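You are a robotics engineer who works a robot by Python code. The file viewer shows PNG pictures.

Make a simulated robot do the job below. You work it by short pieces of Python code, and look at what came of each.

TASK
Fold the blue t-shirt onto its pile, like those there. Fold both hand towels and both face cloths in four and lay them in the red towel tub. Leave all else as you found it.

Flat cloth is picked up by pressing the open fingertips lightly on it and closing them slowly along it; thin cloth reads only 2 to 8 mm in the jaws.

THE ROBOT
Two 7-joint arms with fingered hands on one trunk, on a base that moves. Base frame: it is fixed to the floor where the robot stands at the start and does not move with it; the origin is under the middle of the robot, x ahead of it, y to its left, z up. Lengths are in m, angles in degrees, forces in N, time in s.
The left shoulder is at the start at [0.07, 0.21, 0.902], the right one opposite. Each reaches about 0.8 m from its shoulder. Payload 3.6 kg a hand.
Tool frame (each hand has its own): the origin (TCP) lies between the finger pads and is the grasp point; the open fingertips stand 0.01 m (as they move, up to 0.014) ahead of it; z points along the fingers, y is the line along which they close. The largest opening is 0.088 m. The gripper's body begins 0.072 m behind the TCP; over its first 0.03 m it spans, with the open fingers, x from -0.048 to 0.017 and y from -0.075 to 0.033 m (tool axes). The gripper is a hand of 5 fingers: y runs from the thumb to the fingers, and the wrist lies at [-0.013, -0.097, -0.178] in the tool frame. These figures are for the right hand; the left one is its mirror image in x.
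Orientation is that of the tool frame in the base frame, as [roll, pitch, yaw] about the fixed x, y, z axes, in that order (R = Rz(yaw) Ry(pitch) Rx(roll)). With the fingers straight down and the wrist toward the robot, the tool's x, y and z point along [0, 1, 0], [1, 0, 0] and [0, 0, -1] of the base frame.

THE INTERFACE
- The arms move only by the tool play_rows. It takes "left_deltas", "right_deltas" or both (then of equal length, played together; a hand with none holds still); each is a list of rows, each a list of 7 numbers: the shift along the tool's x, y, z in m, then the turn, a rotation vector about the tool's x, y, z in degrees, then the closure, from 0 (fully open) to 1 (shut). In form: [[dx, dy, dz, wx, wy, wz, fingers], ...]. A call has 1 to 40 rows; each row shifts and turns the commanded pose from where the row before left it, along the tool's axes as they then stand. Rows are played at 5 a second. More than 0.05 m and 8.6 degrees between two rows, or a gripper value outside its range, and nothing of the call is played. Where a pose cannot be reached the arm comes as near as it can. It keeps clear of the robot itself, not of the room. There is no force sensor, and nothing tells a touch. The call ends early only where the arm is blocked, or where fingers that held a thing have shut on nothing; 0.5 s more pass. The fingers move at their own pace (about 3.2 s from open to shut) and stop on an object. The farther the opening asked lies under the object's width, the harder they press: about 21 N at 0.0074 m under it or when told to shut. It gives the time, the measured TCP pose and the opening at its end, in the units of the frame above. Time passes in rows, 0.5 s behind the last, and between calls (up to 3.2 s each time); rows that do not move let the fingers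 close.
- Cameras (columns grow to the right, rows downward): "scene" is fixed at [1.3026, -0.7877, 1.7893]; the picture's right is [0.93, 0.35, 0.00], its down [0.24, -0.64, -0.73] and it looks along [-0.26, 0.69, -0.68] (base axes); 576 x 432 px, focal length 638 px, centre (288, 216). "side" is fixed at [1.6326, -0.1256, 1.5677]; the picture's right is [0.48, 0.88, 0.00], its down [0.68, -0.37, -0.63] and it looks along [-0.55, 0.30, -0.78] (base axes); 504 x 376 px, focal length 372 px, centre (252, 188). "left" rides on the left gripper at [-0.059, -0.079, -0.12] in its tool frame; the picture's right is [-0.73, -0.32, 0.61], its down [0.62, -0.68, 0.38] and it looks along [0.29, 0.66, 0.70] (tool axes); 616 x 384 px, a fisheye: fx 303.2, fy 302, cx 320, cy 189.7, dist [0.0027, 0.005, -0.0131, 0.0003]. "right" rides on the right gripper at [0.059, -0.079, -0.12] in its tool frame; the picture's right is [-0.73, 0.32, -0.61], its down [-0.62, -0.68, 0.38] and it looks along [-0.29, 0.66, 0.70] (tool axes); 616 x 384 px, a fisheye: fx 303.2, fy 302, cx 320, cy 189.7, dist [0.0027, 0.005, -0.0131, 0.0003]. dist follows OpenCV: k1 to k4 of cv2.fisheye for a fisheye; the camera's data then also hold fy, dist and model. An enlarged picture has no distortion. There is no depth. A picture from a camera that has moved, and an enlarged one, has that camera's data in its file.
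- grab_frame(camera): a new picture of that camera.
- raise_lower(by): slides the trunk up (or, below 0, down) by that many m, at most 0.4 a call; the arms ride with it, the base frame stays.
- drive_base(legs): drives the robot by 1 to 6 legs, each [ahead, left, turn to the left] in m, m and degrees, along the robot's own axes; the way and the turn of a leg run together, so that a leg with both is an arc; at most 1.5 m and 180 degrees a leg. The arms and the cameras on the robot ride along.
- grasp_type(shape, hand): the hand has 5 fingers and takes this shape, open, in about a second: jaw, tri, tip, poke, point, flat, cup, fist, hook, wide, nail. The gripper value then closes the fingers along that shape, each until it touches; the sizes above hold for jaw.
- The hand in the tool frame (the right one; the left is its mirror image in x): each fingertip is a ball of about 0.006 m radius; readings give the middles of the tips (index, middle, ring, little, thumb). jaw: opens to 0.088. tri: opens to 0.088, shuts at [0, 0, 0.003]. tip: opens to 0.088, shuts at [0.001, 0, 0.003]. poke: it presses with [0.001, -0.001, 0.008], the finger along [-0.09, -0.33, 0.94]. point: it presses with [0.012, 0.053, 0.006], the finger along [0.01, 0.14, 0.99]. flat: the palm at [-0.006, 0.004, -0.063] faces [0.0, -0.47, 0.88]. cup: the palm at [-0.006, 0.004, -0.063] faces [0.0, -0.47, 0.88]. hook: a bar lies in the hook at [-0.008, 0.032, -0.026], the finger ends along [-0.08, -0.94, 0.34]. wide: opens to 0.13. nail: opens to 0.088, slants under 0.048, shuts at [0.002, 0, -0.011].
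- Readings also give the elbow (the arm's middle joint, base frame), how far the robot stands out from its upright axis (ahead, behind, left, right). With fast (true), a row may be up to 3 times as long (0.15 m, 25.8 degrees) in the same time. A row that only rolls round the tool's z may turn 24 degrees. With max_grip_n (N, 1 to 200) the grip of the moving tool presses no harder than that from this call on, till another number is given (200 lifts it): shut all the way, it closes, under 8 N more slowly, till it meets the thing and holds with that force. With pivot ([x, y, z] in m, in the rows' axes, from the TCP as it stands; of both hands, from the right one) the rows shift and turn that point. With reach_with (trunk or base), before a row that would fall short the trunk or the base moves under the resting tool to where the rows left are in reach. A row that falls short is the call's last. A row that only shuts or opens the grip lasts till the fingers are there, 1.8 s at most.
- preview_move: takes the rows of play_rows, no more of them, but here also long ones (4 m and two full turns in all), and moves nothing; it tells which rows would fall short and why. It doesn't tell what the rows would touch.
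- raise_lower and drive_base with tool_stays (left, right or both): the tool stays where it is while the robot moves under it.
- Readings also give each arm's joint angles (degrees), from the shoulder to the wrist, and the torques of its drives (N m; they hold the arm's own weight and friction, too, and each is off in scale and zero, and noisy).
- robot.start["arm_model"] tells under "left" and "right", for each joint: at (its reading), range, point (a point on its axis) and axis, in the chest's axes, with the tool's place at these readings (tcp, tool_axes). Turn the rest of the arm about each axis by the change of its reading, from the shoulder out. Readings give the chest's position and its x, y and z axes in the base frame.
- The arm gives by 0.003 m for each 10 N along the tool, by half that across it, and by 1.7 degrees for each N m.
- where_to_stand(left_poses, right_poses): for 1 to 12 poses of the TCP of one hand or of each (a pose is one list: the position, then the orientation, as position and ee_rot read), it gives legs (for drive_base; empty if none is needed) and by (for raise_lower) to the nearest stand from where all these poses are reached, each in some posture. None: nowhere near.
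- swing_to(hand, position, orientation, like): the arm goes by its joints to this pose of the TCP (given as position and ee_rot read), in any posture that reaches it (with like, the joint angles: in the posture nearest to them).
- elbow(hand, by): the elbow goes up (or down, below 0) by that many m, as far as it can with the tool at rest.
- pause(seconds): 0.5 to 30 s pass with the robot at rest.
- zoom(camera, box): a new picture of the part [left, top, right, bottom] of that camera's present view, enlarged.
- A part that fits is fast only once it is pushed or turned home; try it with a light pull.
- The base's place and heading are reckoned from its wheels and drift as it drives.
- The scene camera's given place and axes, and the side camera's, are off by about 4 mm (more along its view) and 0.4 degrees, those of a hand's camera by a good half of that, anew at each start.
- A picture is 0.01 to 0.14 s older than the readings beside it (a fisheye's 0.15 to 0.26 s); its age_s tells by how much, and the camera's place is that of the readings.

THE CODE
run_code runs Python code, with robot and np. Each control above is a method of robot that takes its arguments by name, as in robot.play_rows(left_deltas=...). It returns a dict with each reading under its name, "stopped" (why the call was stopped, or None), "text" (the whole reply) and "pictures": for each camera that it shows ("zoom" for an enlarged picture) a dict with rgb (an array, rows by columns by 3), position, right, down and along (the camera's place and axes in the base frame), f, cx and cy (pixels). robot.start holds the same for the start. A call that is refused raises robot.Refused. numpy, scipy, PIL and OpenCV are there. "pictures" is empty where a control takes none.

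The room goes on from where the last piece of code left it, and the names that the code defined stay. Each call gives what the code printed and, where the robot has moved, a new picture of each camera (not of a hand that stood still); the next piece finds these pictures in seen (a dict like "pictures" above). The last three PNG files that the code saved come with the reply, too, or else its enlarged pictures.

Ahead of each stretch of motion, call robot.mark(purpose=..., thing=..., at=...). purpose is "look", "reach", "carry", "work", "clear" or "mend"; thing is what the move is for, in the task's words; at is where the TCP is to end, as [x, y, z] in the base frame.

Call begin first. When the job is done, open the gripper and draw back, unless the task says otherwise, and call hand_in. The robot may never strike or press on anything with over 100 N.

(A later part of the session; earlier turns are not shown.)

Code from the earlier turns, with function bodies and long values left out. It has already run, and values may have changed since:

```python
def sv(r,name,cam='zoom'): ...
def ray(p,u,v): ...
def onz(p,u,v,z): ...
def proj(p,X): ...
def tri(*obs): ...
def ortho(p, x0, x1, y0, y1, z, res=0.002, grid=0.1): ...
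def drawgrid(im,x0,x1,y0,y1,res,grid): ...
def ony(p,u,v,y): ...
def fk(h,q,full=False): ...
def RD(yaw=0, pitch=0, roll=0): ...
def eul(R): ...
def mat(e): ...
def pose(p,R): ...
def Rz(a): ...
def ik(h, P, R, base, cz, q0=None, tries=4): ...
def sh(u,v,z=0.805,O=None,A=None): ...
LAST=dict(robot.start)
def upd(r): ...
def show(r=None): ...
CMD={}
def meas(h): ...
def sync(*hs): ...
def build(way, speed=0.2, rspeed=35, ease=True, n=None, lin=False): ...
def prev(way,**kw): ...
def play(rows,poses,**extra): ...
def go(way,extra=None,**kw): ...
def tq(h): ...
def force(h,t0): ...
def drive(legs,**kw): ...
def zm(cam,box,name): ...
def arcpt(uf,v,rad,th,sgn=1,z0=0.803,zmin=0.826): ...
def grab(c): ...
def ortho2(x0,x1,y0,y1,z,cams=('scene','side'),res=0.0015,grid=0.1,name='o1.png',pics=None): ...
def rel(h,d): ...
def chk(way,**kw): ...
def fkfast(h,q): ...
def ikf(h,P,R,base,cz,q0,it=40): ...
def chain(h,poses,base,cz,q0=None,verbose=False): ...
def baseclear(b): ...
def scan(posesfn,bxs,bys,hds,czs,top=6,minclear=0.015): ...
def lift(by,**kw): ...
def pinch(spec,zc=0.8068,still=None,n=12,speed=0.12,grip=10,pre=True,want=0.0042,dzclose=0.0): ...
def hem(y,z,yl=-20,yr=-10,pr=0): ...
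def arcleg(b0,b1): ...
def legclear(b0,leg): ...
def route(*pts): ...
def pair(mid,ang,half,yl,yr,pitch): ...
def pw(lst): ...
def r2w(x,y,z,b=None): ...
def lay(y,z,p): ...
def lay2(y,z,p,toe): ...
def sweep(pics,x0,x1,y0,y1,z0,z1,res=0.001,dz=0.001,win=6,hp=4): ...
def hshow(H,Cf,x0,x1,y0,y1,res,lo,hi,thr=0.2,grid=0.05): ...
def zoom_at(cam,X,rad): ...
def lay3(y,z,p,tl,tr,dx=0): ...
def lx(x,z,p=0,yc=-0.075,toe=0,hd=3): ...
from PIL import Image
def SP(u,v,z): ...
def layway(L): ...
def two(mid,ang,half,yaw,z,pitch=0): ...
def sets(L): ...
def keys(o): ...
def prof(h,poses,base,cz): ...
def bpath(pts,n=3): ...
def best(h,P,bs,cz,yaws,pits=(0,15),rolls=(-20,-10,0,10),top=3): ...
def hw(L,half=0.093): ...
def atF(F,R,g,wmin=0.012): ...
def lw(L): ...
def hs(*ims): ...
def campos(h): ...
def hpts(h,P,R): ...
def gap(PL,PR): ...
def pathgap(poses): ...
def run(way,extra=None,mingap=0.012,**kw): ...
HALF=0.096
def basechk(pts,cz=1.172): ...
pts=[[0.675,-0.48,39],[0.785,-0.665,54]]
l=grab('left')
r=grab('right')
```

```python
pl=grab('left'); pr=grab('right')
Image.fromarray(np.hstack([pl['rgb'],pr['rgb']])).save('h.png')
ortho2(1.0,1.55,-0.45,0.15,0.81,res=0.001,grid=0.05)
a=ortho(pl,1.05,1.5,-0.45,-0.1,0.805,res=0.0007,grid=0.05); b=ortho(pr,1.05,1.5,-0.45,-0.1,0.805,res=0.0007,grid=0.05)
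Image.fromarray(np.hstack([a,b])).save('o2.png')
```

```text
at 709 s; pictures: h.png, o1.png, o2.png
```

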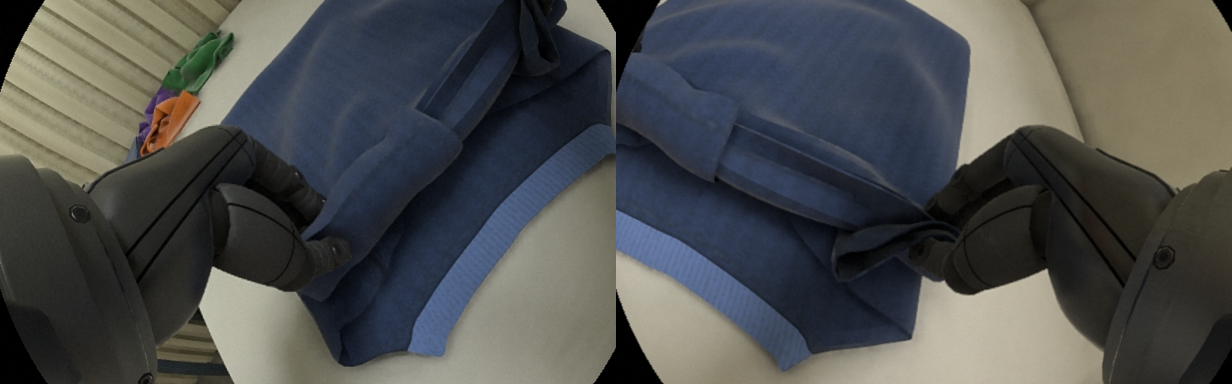

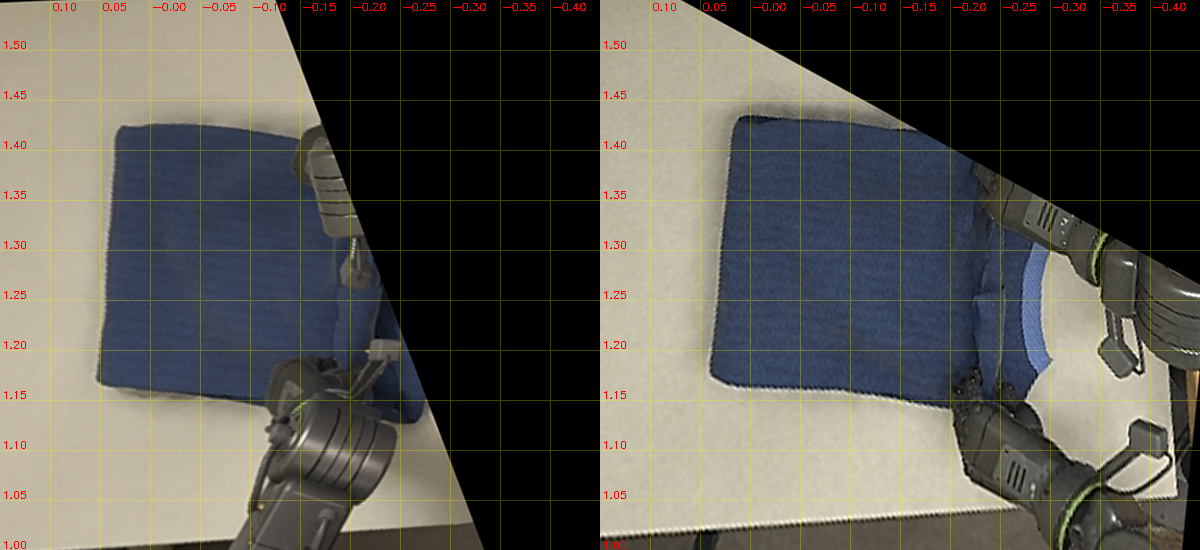

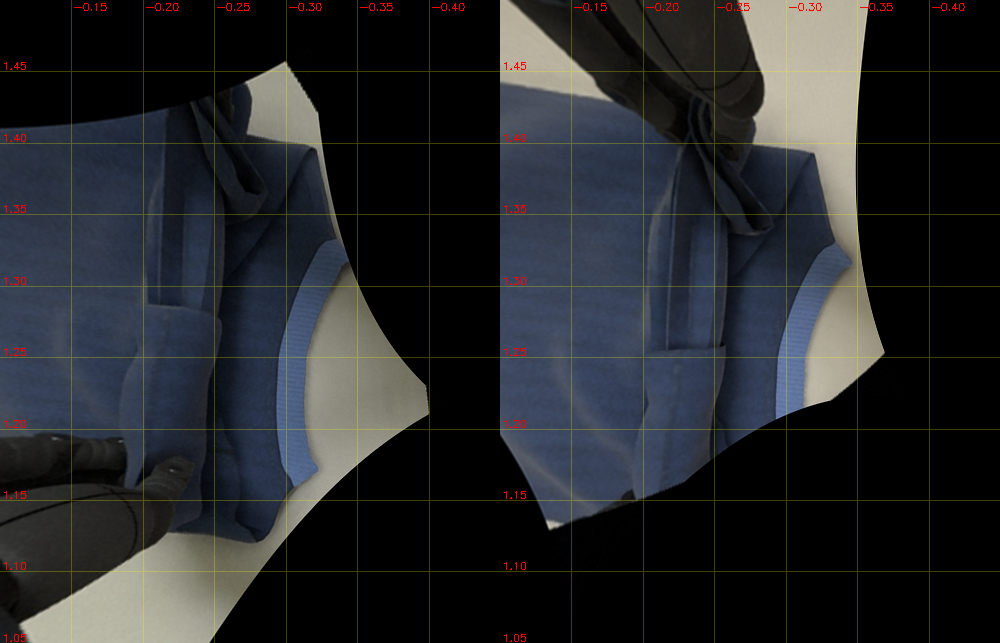

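```python
a=zm('left',[220,60,520,380],'z1.png'); b=zm('right',[100,80,400,384],'z2.png'); c=zm('side',[150,120,330,260],'z3.png')
```

```text
at 709 s; pictures: z1.png, z2.png, z3.png
```

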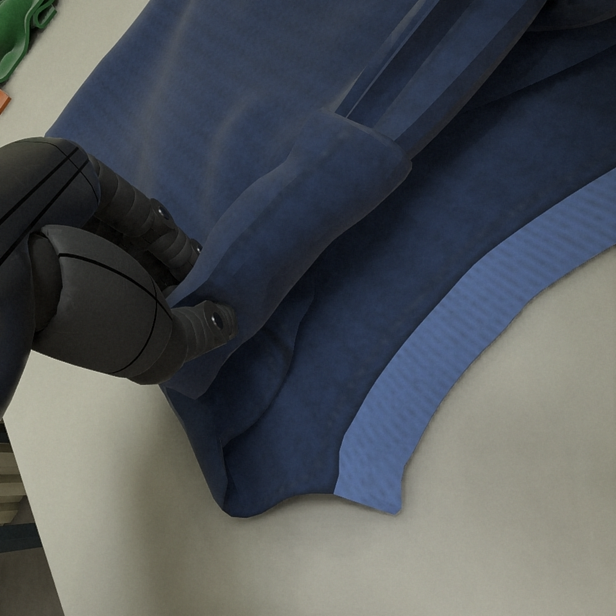

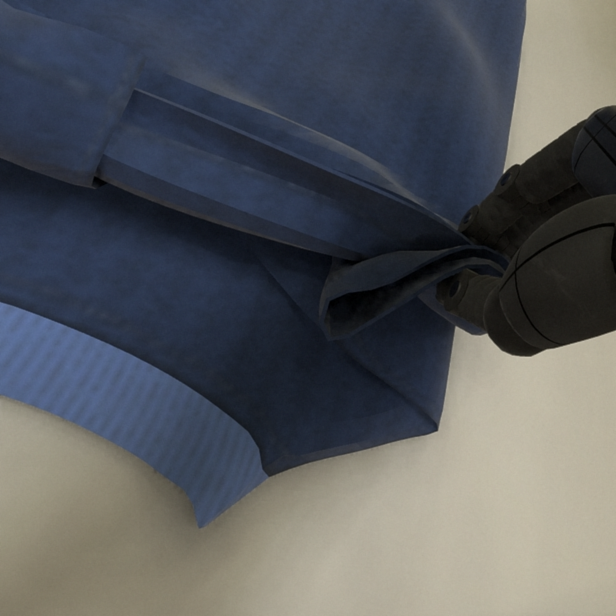

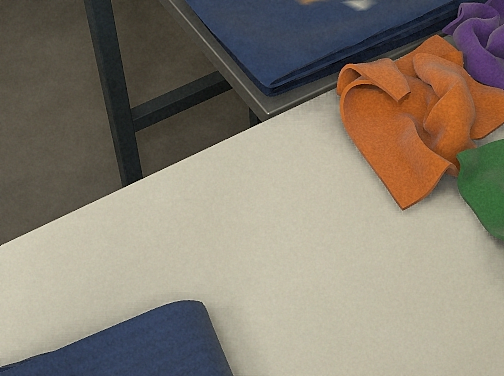

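```python
robot.mark(purpose='work',thing='blue t-shirt',at=[1.259,-0.284,0.822])
w=hw([((1.268,-0.275),83,0.840,RD(72,0),RD(68,0)),((1.259,-0.2845),83,0.822,RD(72,0),RD(69,0))],half=0.096)
run(w,speed=0.07)
a=zm('left',[220,60,520,380],'z1.png'); b=zm('right',[100,80,400,384],'z2.png')
Image.fromarray(np.hstack([a['rgb'],b['rgb']])).save('z1.png')
pl=grab('left'); pr=grab('right')
a=ortho(pl,1.05,1.5,-0.45,-0.1,0.805,res=0.0007,grid=0.05); b=ortho(pr,1.05,1.5,-0.45,-0.1,0.805,res=0.0007,grid=0.05)
Image.fromarray(np.hstack([a,b])).save('o2.png')
ortho2(1.0,1.55,-0.45,0.15,0.81,res=0.001,grid=0.05)
```

```text
t 710.4 err mm {'left': [0.8, -0.9, 1.2], 'right': [0.6, -0.9, 0.8]} w 0.0043 0.0062
at 710 s; pictures: scene, right, left, side, z1.png, o2.png, o1.png
```

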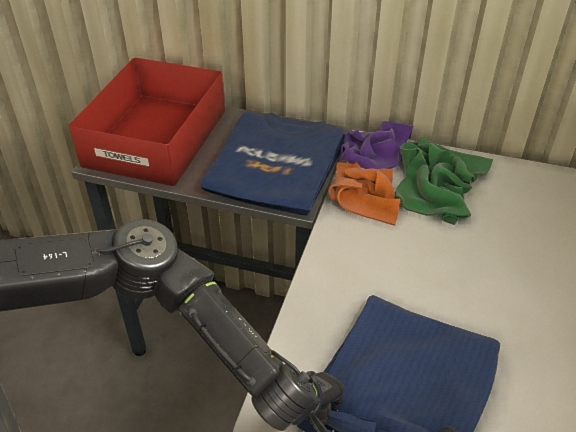

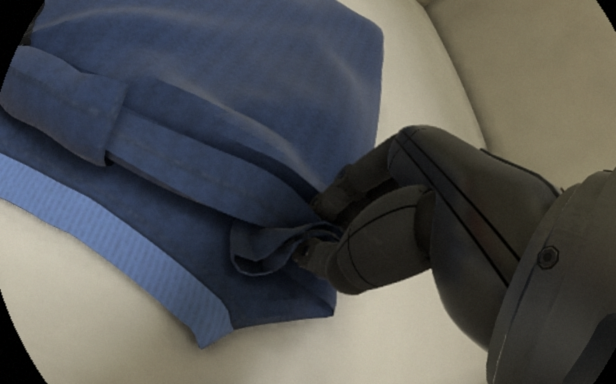

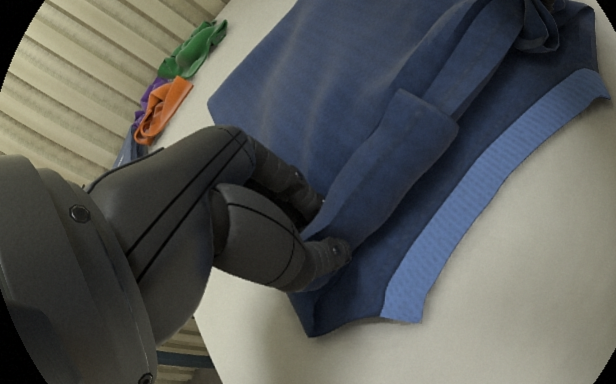

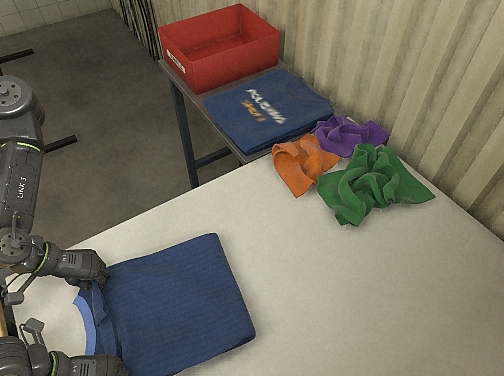

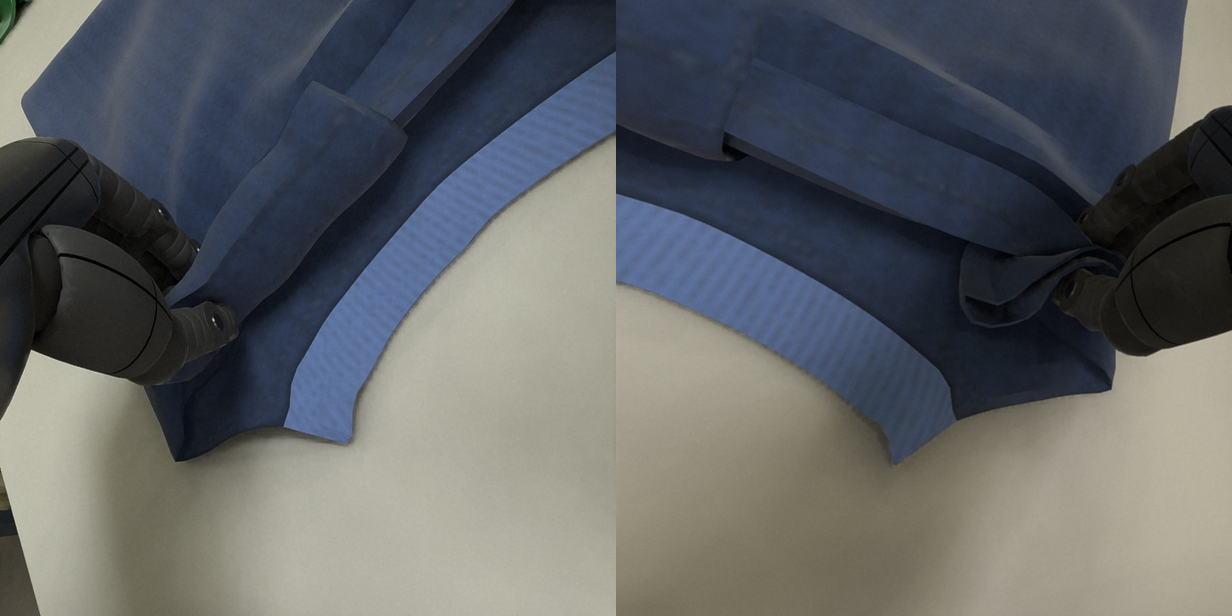

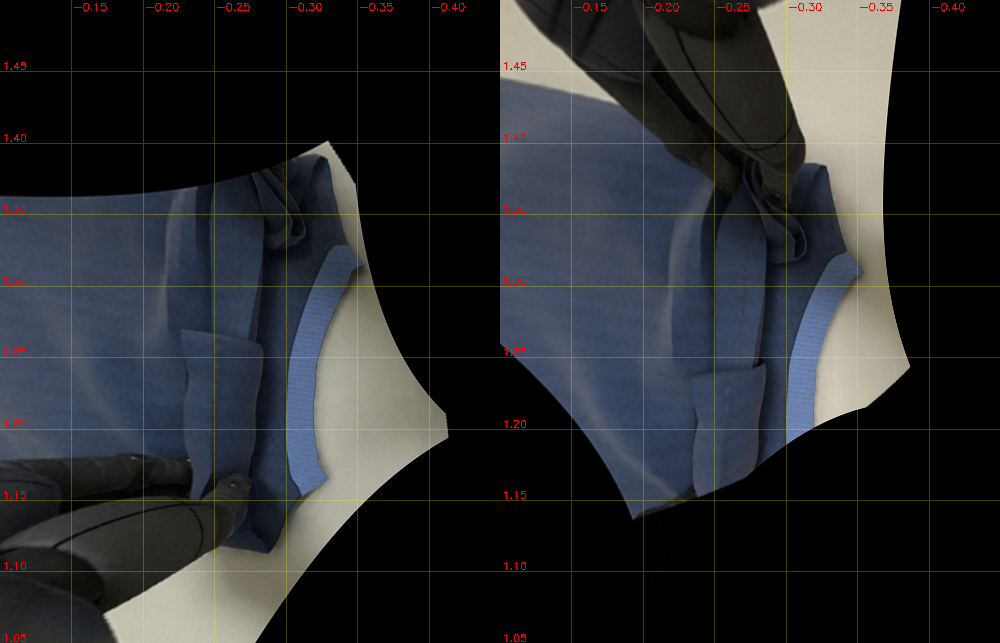

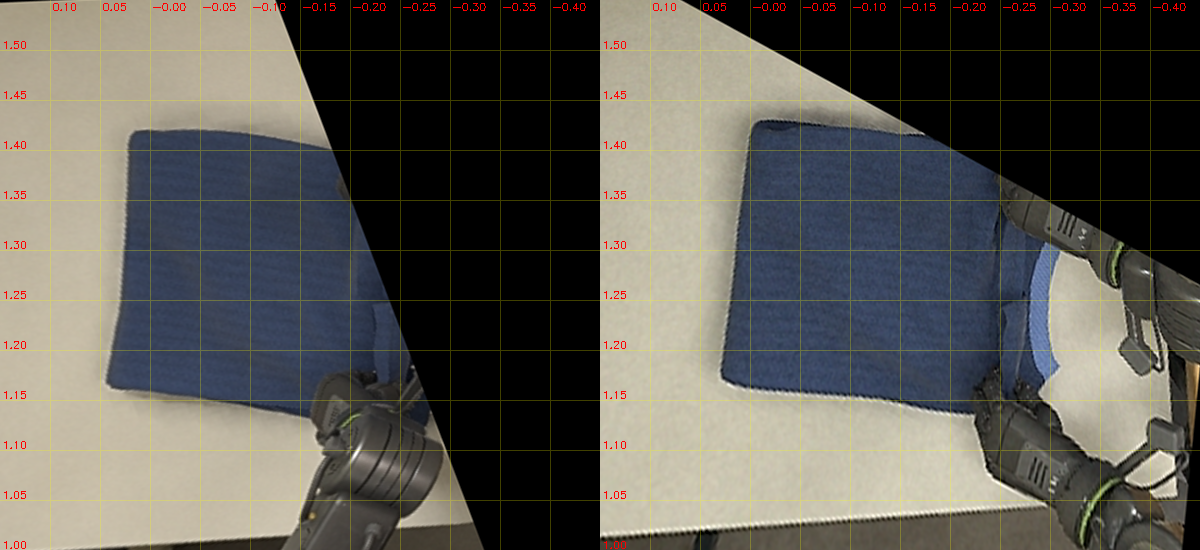

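```python
def tri2(pa,Pa,pb,Pb):
    oa=np.array(pa['position']); ob=np.array(pb['position']); da=np.array(Pa)-oa; db=np.array(Pb)-ob
    da/=np.linalg.norm(da); db/=np.linalg.norm(db)
    t=np.linalg.lstsq(np.stack([da,-db],1),ob-oa,rcond=None)[0]
    A=oa+t[0]*da; B=ob+t[1]*db
    return np.round((A+B)/2,4),round(float(np.linalg.norm(A-B)),4)
print(tri2(pl,(1.269,-0.226,0.805),pr,(1.237,-0.236,0.805)))
print(tri2(pl,(1.260,-0.283,0.805),pr,(1.245,-0.285,0.805)))
print(tri2(pl,(1.315,-0.354,0.805),pr,(1.310,-0.353,0.805)))
print(tri2(pl,(1.390,-0.328,0.805),pr,(1.384,-0.327,0.805)))
print(pl['position'],pr['position'])
```

```text
(array([ 1.2469, -0.2699,  0.8472]), 0.0018)
(array([ 1.2494, -0.2965,  0.8283]), 0.0009)
(array([ 1.3079, -0.3538,  0.8131]), 0.002)
(array([ 1.3759, -0.3297,  0.815 ]), 0.0021)
[ 1.1966 -0.3668  0.9445] [ 1.2703 -0.3501  0.9425]
at 710 s; pictures: none, as the robot has not moved
```

```python
robot.mark(purpose='reach',thing='blue t-shirt',at=[1.245,-0.305,0.82])
RL=RD(73,7); RR=RD(71,7)
FL=np.array([1.153,-0.252,0.828]); FR=np.array([1.362,-0.286,0.828])
g=0.35
run({'left':[(atF(FL,RL,g),RL,g)],'right':[(atF(FR,RR,g),RR,g)]},n=8)
print(LAST['left_fingertips'],LAST['right_fingertips'])
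def look2(x0=1.05,x1=1.5,y0=-0.45,y1=-0.1,z=0.805):
    global pl,pr
    a=robot.zoom(camera='left',box=[220,60,520,380])['pictures']['zoom']; b=robot.zoom(camera='right',box=[100,70,400,384])['pictures']['zoom']
    Image.fromarray(np.hstack([a['rgb'],b['rgb']])).save('z1.png')
    pl=grab('left'); pr=grab('right')
    a=ortho(pl,x0,x1,y0,y1,z,res=0.0007,grid=0.05); b=ortho(pr,x0,x1,y0,y1,z,res=0.0007,grid=0.05)
    Image.fromarray(np.hstack([a,b])).save('o2.png')
look2()
```

```text
t 712.6 err mm {'left': [0.7, -1.2, -0.2], 'right': [0.4, -1.4, -0.2]} w 0.0566 0.0573
[[-0.0055, 0.034, 0.0026], [0.0092, 0.0346, 0.0037], [0.0221, 0.0342, 0.0004], [0.0353, 0.036, -0.0102], [-0.0002, -0.0352, 0.0038]] [[0.0055, 0.0339, 0.0027], [-0.0088, 0.0341, 0.0028], [-0.0227, 0.0357, 0.0004], [-0.0354, 0.0359, -0.0098], [-0.0005, -0.0353, 0.0025]]
at 713 s; pictures: scene, right, left, side, z1.png, o2.png
```

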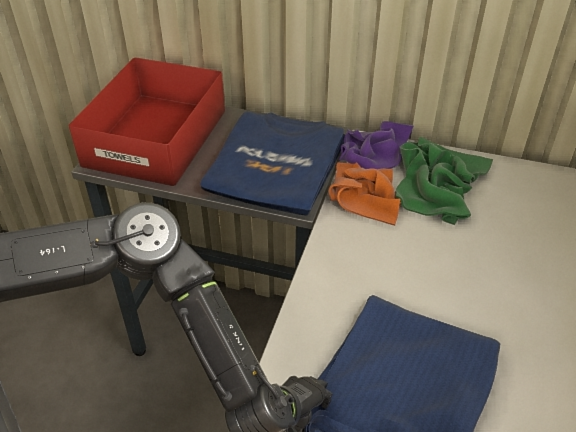

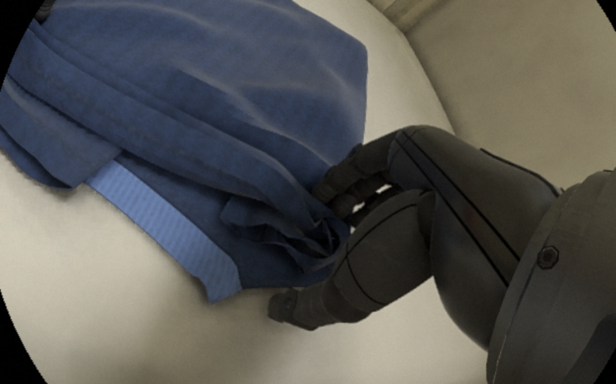

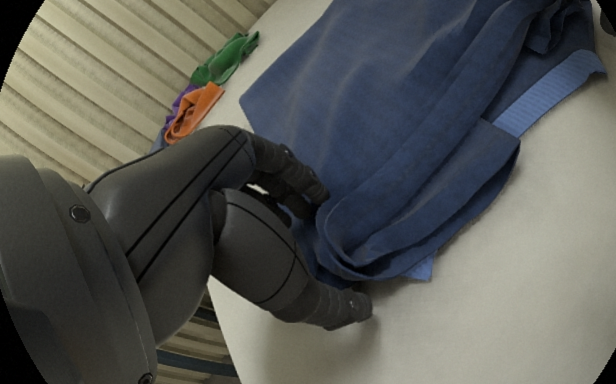

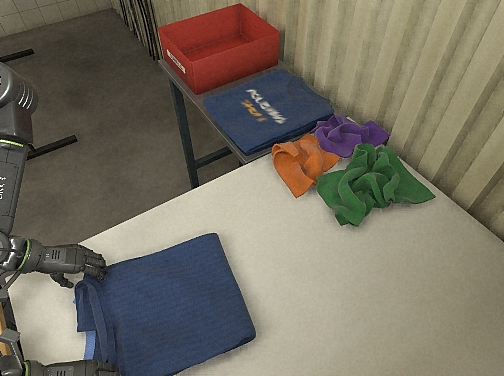

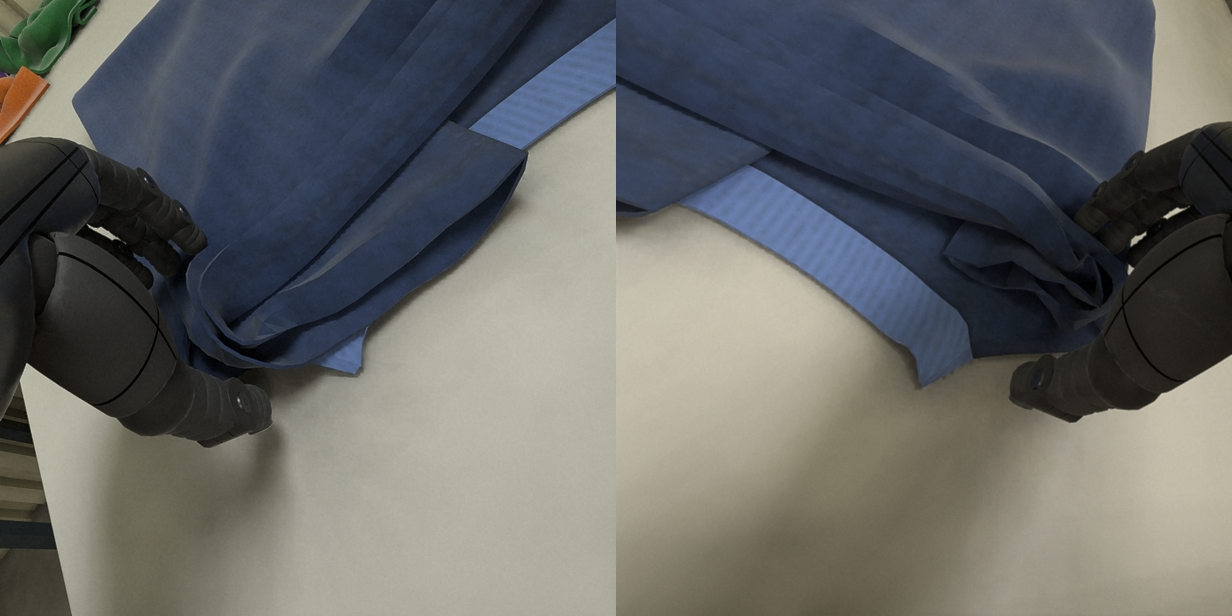

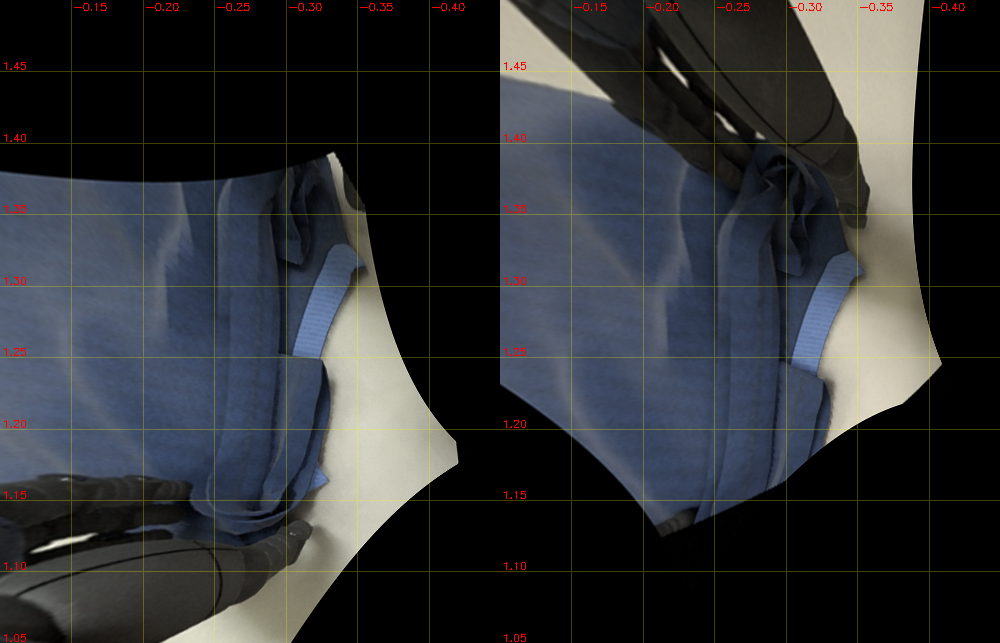

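```python
T0={h:tq(h) for h in ('left','right')}
RL=RD(73,9); RR=RD(71,9)
FL=np.array([1.152,-0.250,0.8095]); FR=np.array([1.362,-0.285,0.8095])
run({'left':[(atF(FL,RL,g),RL,g)],'right':[(atF(FR,RR,g),RR,g)]},n=4,ease=False)
def tips(h):
    p,R=meas(h); return np.round(p+np.array(LAST[h+'_fingertips'])@R.T,4)
for h in ('left','right'): print(h,force(h,T0[h]),LAST[h+'_ee_rot'],'\n',tips(h))
look2()
```

```text
t 714.2 err mm {'left': [0.4, -2.5, 7.6], 'right': [-1.6, -1.5, 8.0]} w 0.0554 0.0569
left [-0.9 -0.9 15.5] [171.4, 0.4, 162.8] 
 [[ 1.1576 -0.2547  0.8173]
 [ 1.1442 -0.2501  0.8172]
 [ 1.1312 -0.2467  0.8193]
 [ 1.1174 -0.2416  0.8311]
 [ 1.1324 -0.3167  0.8067]]
right [-0.2 -5.4 19.5] [171.2, -0.1, 160.8] 
 [[ 1.3551 -0.2848  0.817 ]
 [ 1.3688 -0.2886  0.8177]
 [ 1.3822 -0.2934  0.8201]
 [ 1.3942 -0.2995  0.8299]
 [ 1.3392 -0.3519  0.8074]]
at 714 s; pictures: scene, right, left, side, z1.png, o2.png
```

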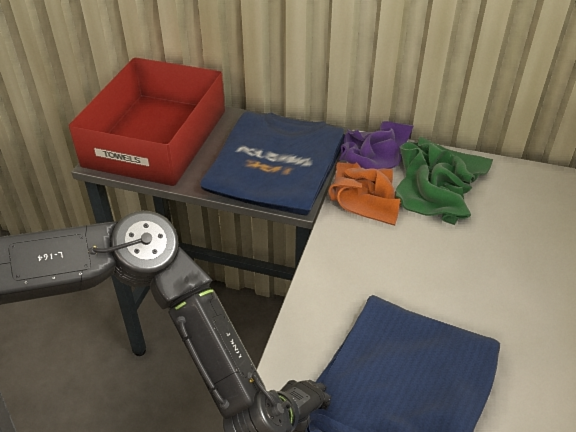

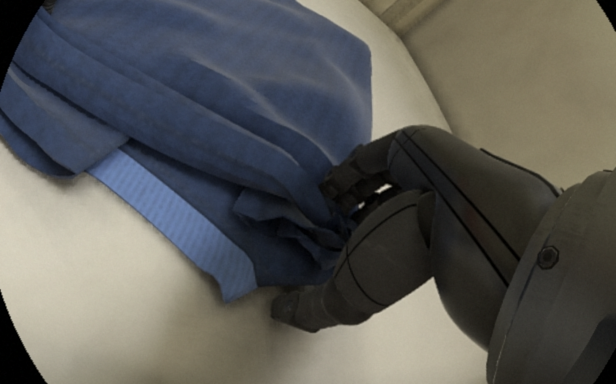

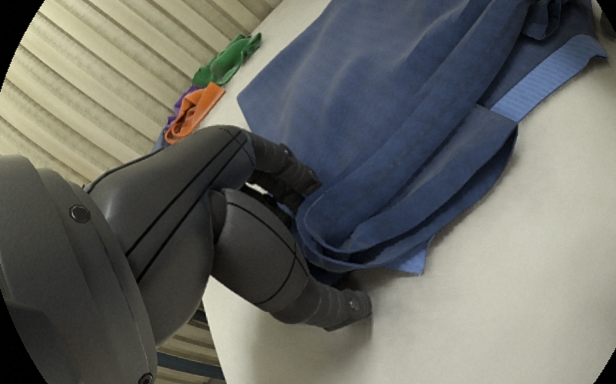

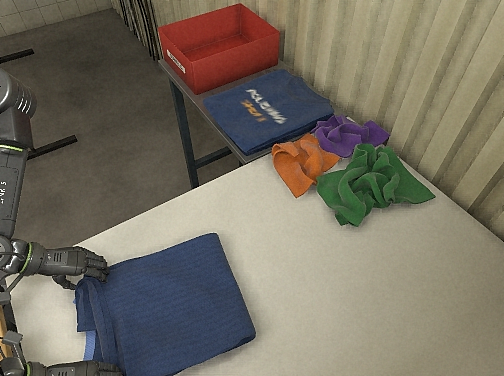

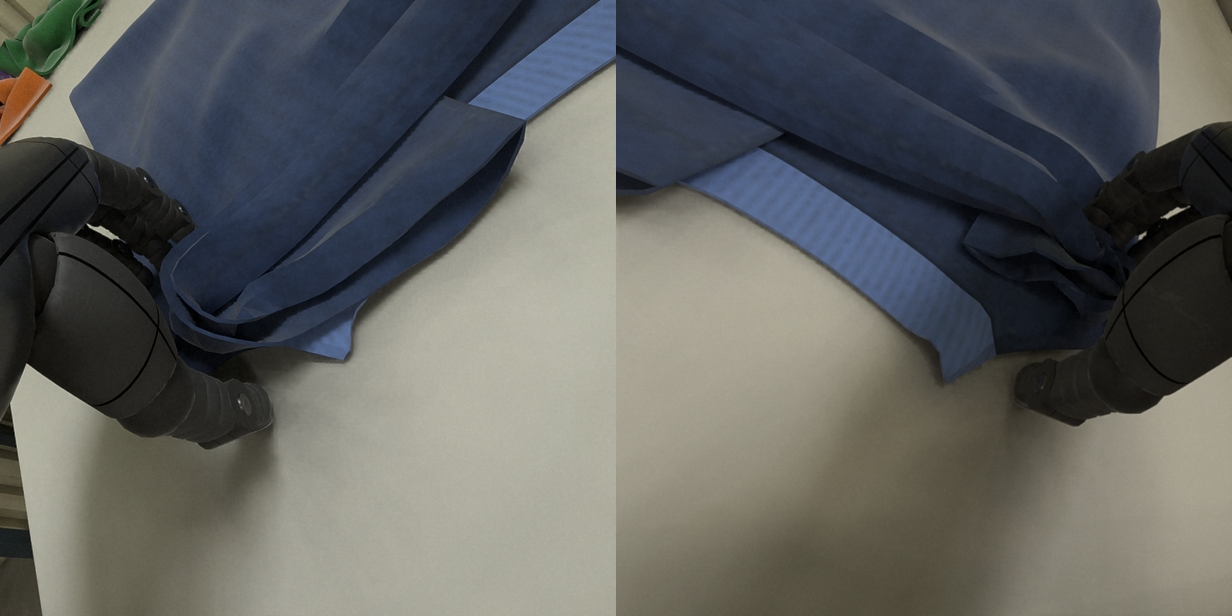

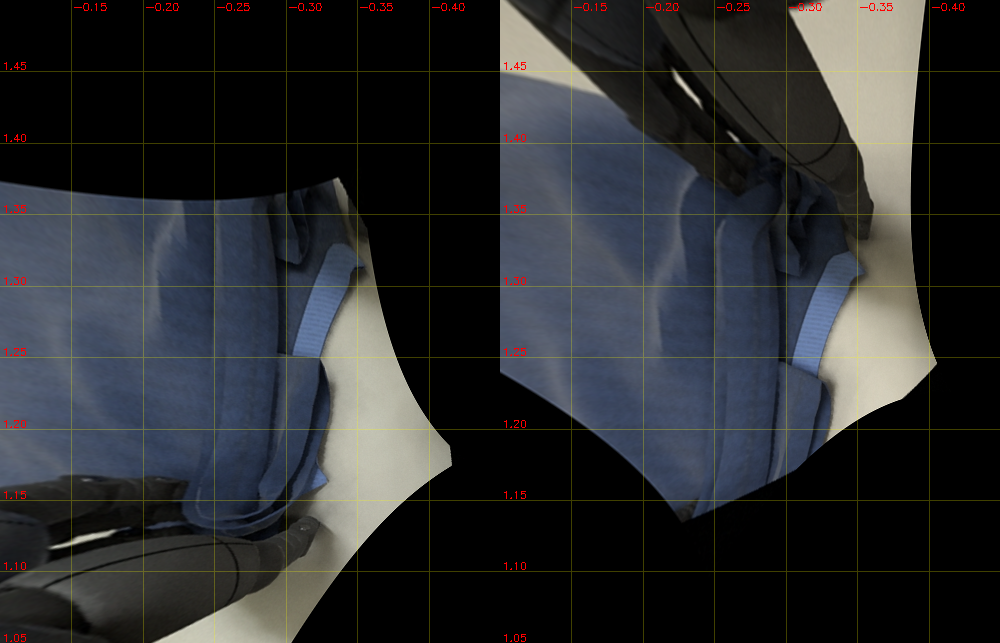

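```python
RL=RD(73,6); RR=RD(71,6)
FL=np.array([1.152,-0.250,0.8065]); FR=np.array([1.362,-0.285,0.807])
run({'left':[(atF(FL,RL,g),RL,g)],'right':[(atF(FR,RR,g),RR,g)]},n=2,ease=False)
for h in ('left','right'): print(h,force(h,T0[h]),LAST[h+'_ee_rot'],'\n',tips(h),LAST[h+'_fingertips'])
```

```text
t 715.4 err mm {'left': [0.7, -1.1, 7.7], 'right': [-0.6, -1.0, 7.3]} w 0.0601 0.0569
left [-0.6  1.1 15.4] [173.9, 0.1, 162.9] 
 [[ 1.1563 -0.2532  0.8135]
 [ 1.1437 -0.2492  0.8145]
 [ 1.1314 -0.2453  0.8168]
 [ 1.1178 -0.2397  0.8287]
 [ 1.1324 -0.3166  0.8067]] [[-0.004, 0.0336, 0.0037], [0.0092, 0.0338, 0.0027], [0.0221, 0.0342, 0.0004], [0.0367, 0.0368, -0.0113], [0.0002, -0.0344, 0.0033]]
right [ 1.  -3.9 16.8] [173.6, 0.0, 161.1] 
 [[ 1.3564 -0.2856  0.8149]
 [ 1.3697 -0.2893  0.8144]
 [ 1.3831 -0.2925  0.8173]
 [ 1.3953 -0.2982  0.8272]
 [ 1.3385 -0.3518  0.8065]] [[0.0048, 0.0334, 0.0025], [-0.009, 0.0341, 0.0031], [-0.0227, 0.0357, 0.0004], [-0.0361, 0.0354, -0.0096], [0.0003, -0.0356, 0.0033]]
at 715 s; pictures: scene, left, side
```

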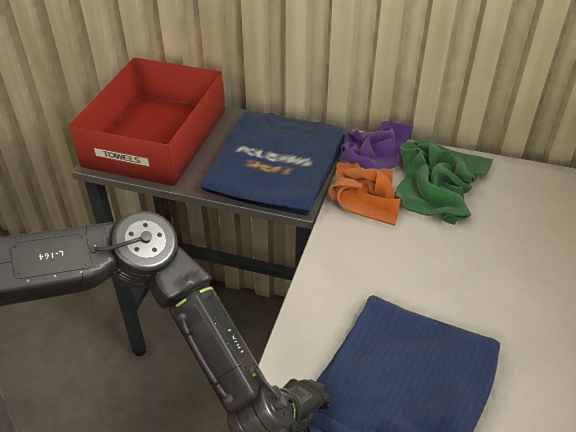

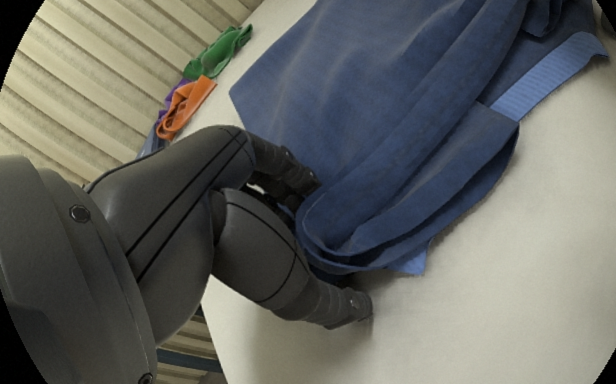

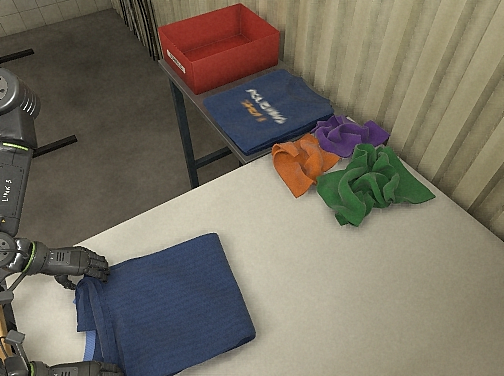

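```python
RL=RD(73,3.5); RR=RD(71,3.5)
FL=np.array([1.152,-0.250,0.8035]); FR=np.array([1.362,-0.285,0.804])
run({'left':[(atF(FL,RL,g),RL,g)],'right':[(atF(FR,RR,g),RR,g)]},n=2,ease=False)
for h in ('left','right'): print(h,force(h,T0[h]),LAST[h+'_ee_rot'],'\n',tips(h),LAST[h+'_fingertips'])
```

```text
t 716.5 err mm {'left': [0.7, -1.5, 8.2], 'right': [-0.8, -0.9, 8.0]} w 0.0593 0.0569
left [ 0.2  1.  15.3] [175.2, 0.2, 162.8] 
 [[ 1.1576 -0.253   0.8121]
 [ 1.1438 -0.249   0.8125]
 [ 1.1315 -0.2456  0.815 ]
 [ 1.118  -0.2397  0.8268]
 [ 1.1321 -0.3208  0.8067]] [[-0.005, 0.0346, 0.0034], [0.0093, 0.0344, 0.003], [0.0221, 0.0342, 0.0004], [0.0367, 0.0368, -0.0113], [-0.0007, -0.0379, 0.0027]]
right [-0.8 -3.2 17.5] [175.1, 0.1, 160.9] 
 [[ 1.3564 -0.2836  0.813 ]
 [ 1.3701 -0.2894  0.8132]
 [ 1.383  -0.2925  0.8156]
 [ 1.3953 -0.298   0.8256]
 [ 1.3367 -0.3514  0.807 ]] [[0.0053, 0.0352, 0.0029], [-0.0095, 0.0342, 0.0026], [-0.0227, 0.0357, 0.0004], [-0.0361, 0.0354, -0.0096], [0.0018, -0.0356, 0.0029]]
at 716 s; pictures: scene, side
```

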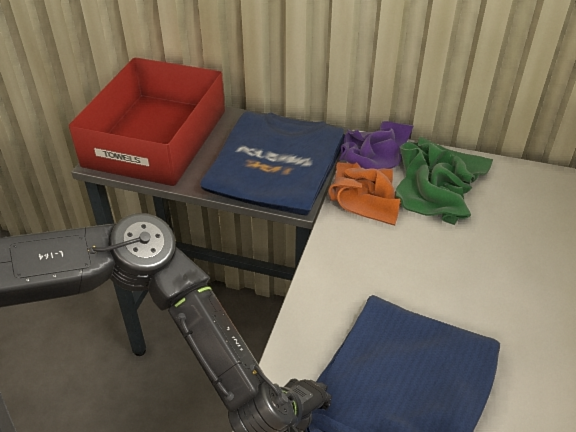

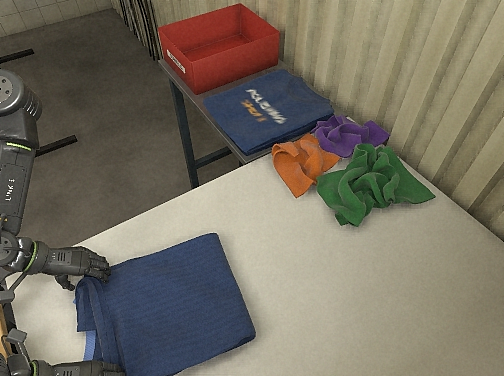

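```python
robot.mark(purpose='reach',thing='blue t-shirt',at=[1.255,-0.28,0.81])
def seg(L):
    w={'left':[],'right':[]}
    for gg,pt in L:
        for h,F,y in (('left',FL,73),('right',FR,71)):
            R=RD(y,pt); w[h].append((atF(F,R,gg),R,gg))
    return w
FL[2]=0.8035; FR[2]=0.804
go(seg([(0.45,5.2),(0.57,6.5),(0.68,8.2)]),n=7,ease=False,lin=True,extra={'max_grip_n':18})
for h in ('left','right'): print(h,force(h,T0[h]),LAST[h+'_ee_rot'],'\n',tips(h))
def zz():
    a=robot.zoom(camera='left',box=[250,140,450,340])['pictures']['zoom']; b=robot.zoom(camera='right',box=[190,140,390,340])['pictures']['zoom']
    Image.fromarray(np.hstack([gam(a['rgb']),gam(b['rgb'])])).save('z2.png')
def gam(im,gm=0.6): return (255*(np.clip(im/255.*1.25,0,1))**gm).astype(np.uint8)
zz(); look2()
```

```text
t 718.5 err mm {'left': [0.7, -1.2, 8.3], 'right': [-1.3, -1.7, 9.1]} w 0.0273 0.0285
left [ 1.   1.5 15.9] [170.8, 0.2, 163.0] 
 [[ 1.1571 -0.2541  0.8134]
 [ 1.144  -0.2503  0.8144]
 [ 1.1296 -0.2467  0.8142]
 [ 1.1175 -0.2425  0.8249]
 [ 1.1474 -0.2768  0.8113]]
right [-1.4 -5.6 21.1] [171.1, -0.1, 161.0] 
 [[ 1.3555 -0.2858  0.8128]
 [ 1.369  -0.2904  0.8135]
 [ 1.3818 -0.2951  0.8168]
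 [ 1.395  -0.2994  0.8265]
 [ 1.3478 -0.3246  0.8081]]
at 720 s; pictures: scene, right, left, side, z2.png, z1.png, o2.png
```

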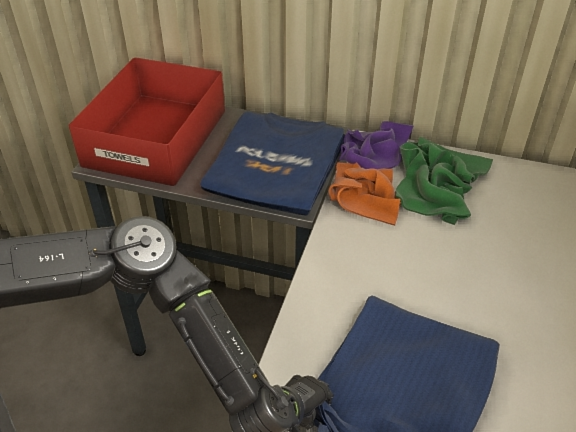

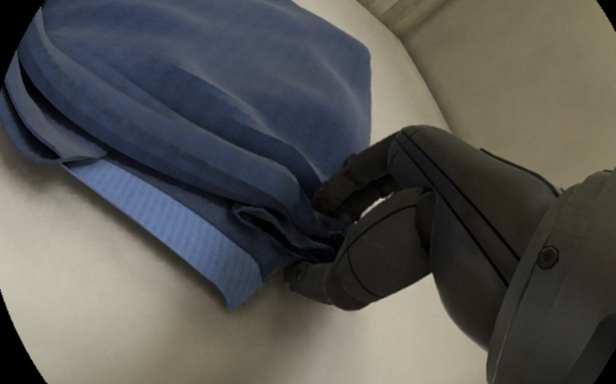

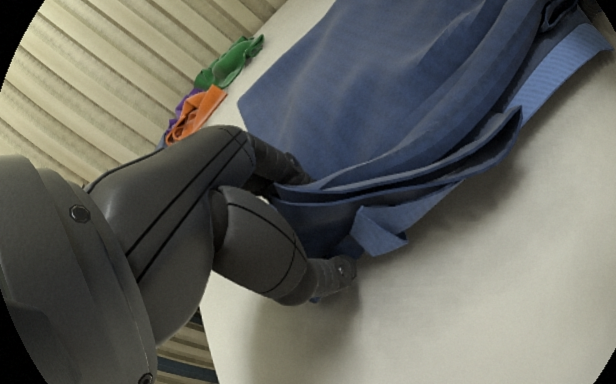

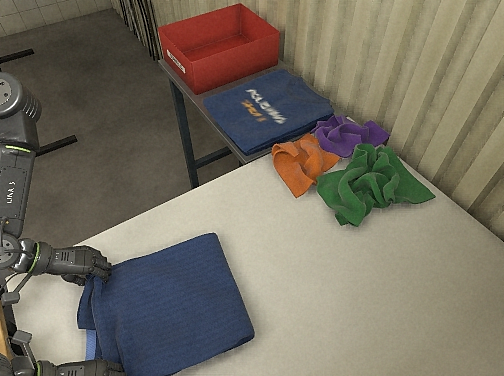

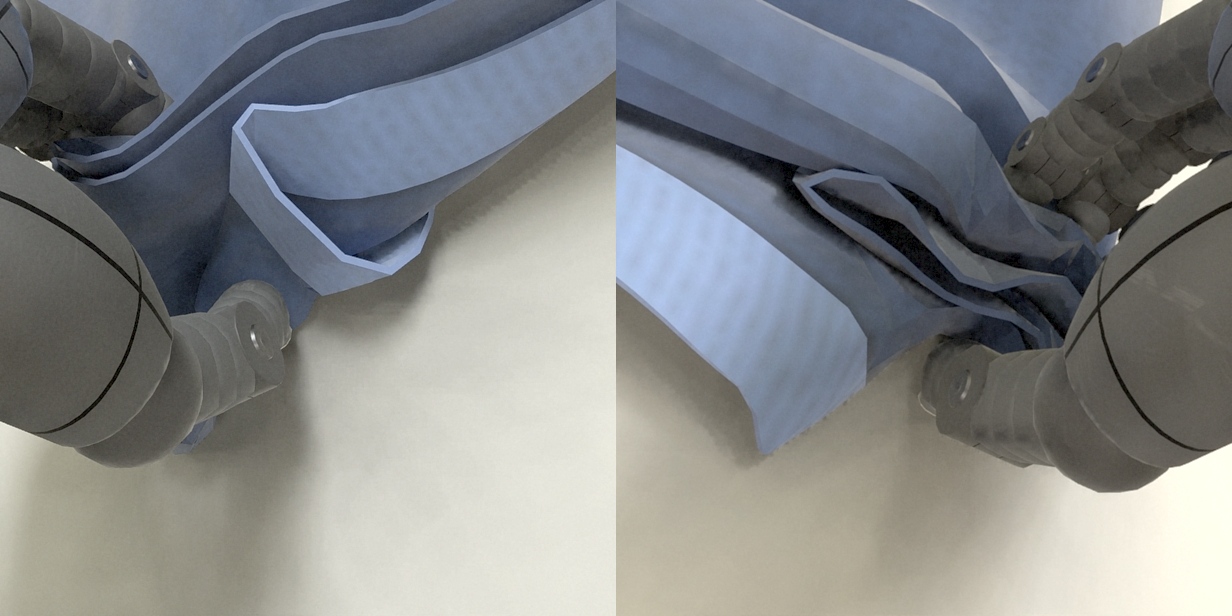

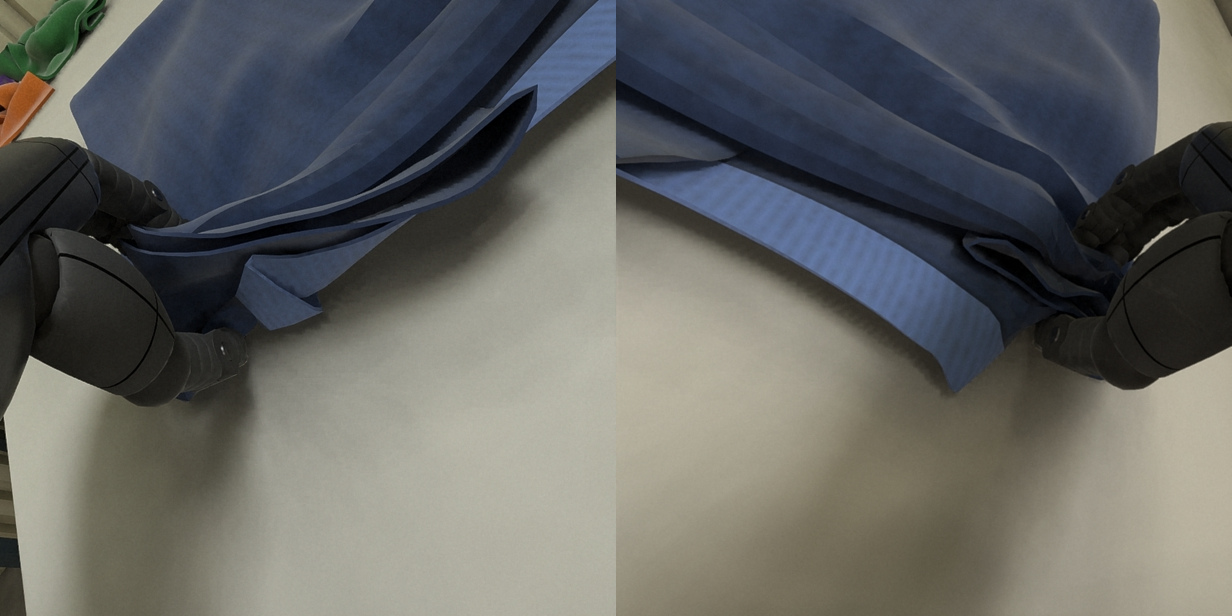

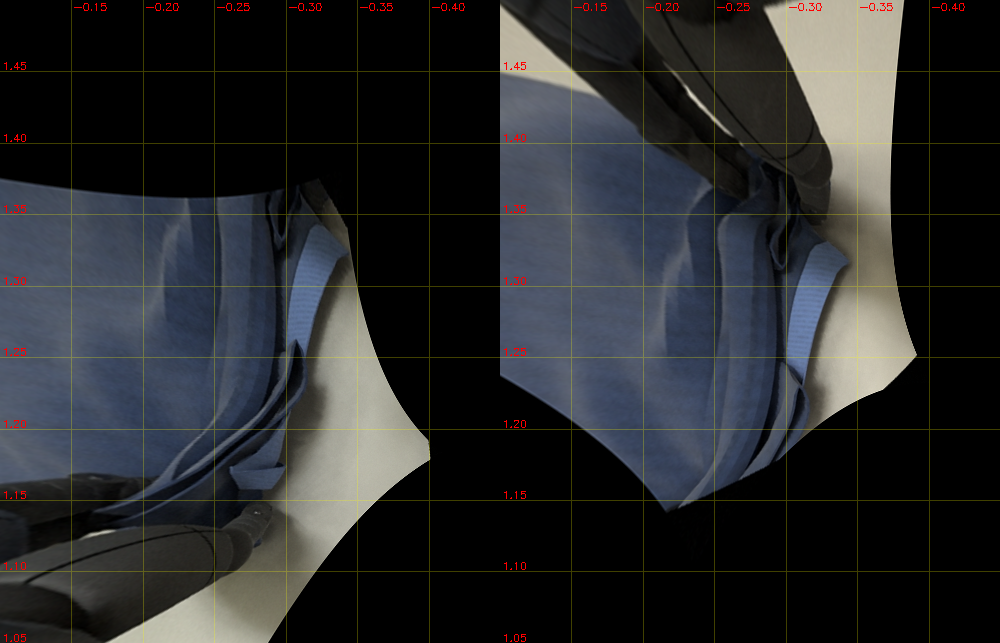

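```python
go(seg([(0.8,11.5),(1.0,13)]),n=6,ease=False,lin=True,extra={'max_grip_n':18})
for h in ('left','right'): print(h,force(h,T0[h]),LAST[h+'_ee_rot'],'\n',tips(h))
zz(); look2()
```

```text
t 721.4 err mm {'left': [0.1, -3.6, 8.1], 'right': [-1.6, -2.5, 8.5]} w 0.0168 0.0148
left [-0.9 -2.7 15.6] [166.3, 0.2, 163.2] 
 [[ 1.1574 -0.2524  0.8138]
 [ 1.144  -0.2486  0.8139]
 [ 1.129  -0.2491  0.8139]
 [ 1.1166 -0.2454  0.8249]
 [ 1.149  -0.2677  0.8123]]
right [ 0.9 -0.6 14.2] [166.3, 0.1, 160.8] 
 [[ 1.3554 -0.2856  0.813 ]
 [ 1.3688 -0.2916  0.8141]
 [ 1.3815 -0.2967  0.8142]
 [ 1.3928 -0.303   0.8253]
 [ 1.3548 -0.3056  0.8107]]
at 721 s; pictures: scene, right, left, side, z2.png, z1.png, o2.png
```

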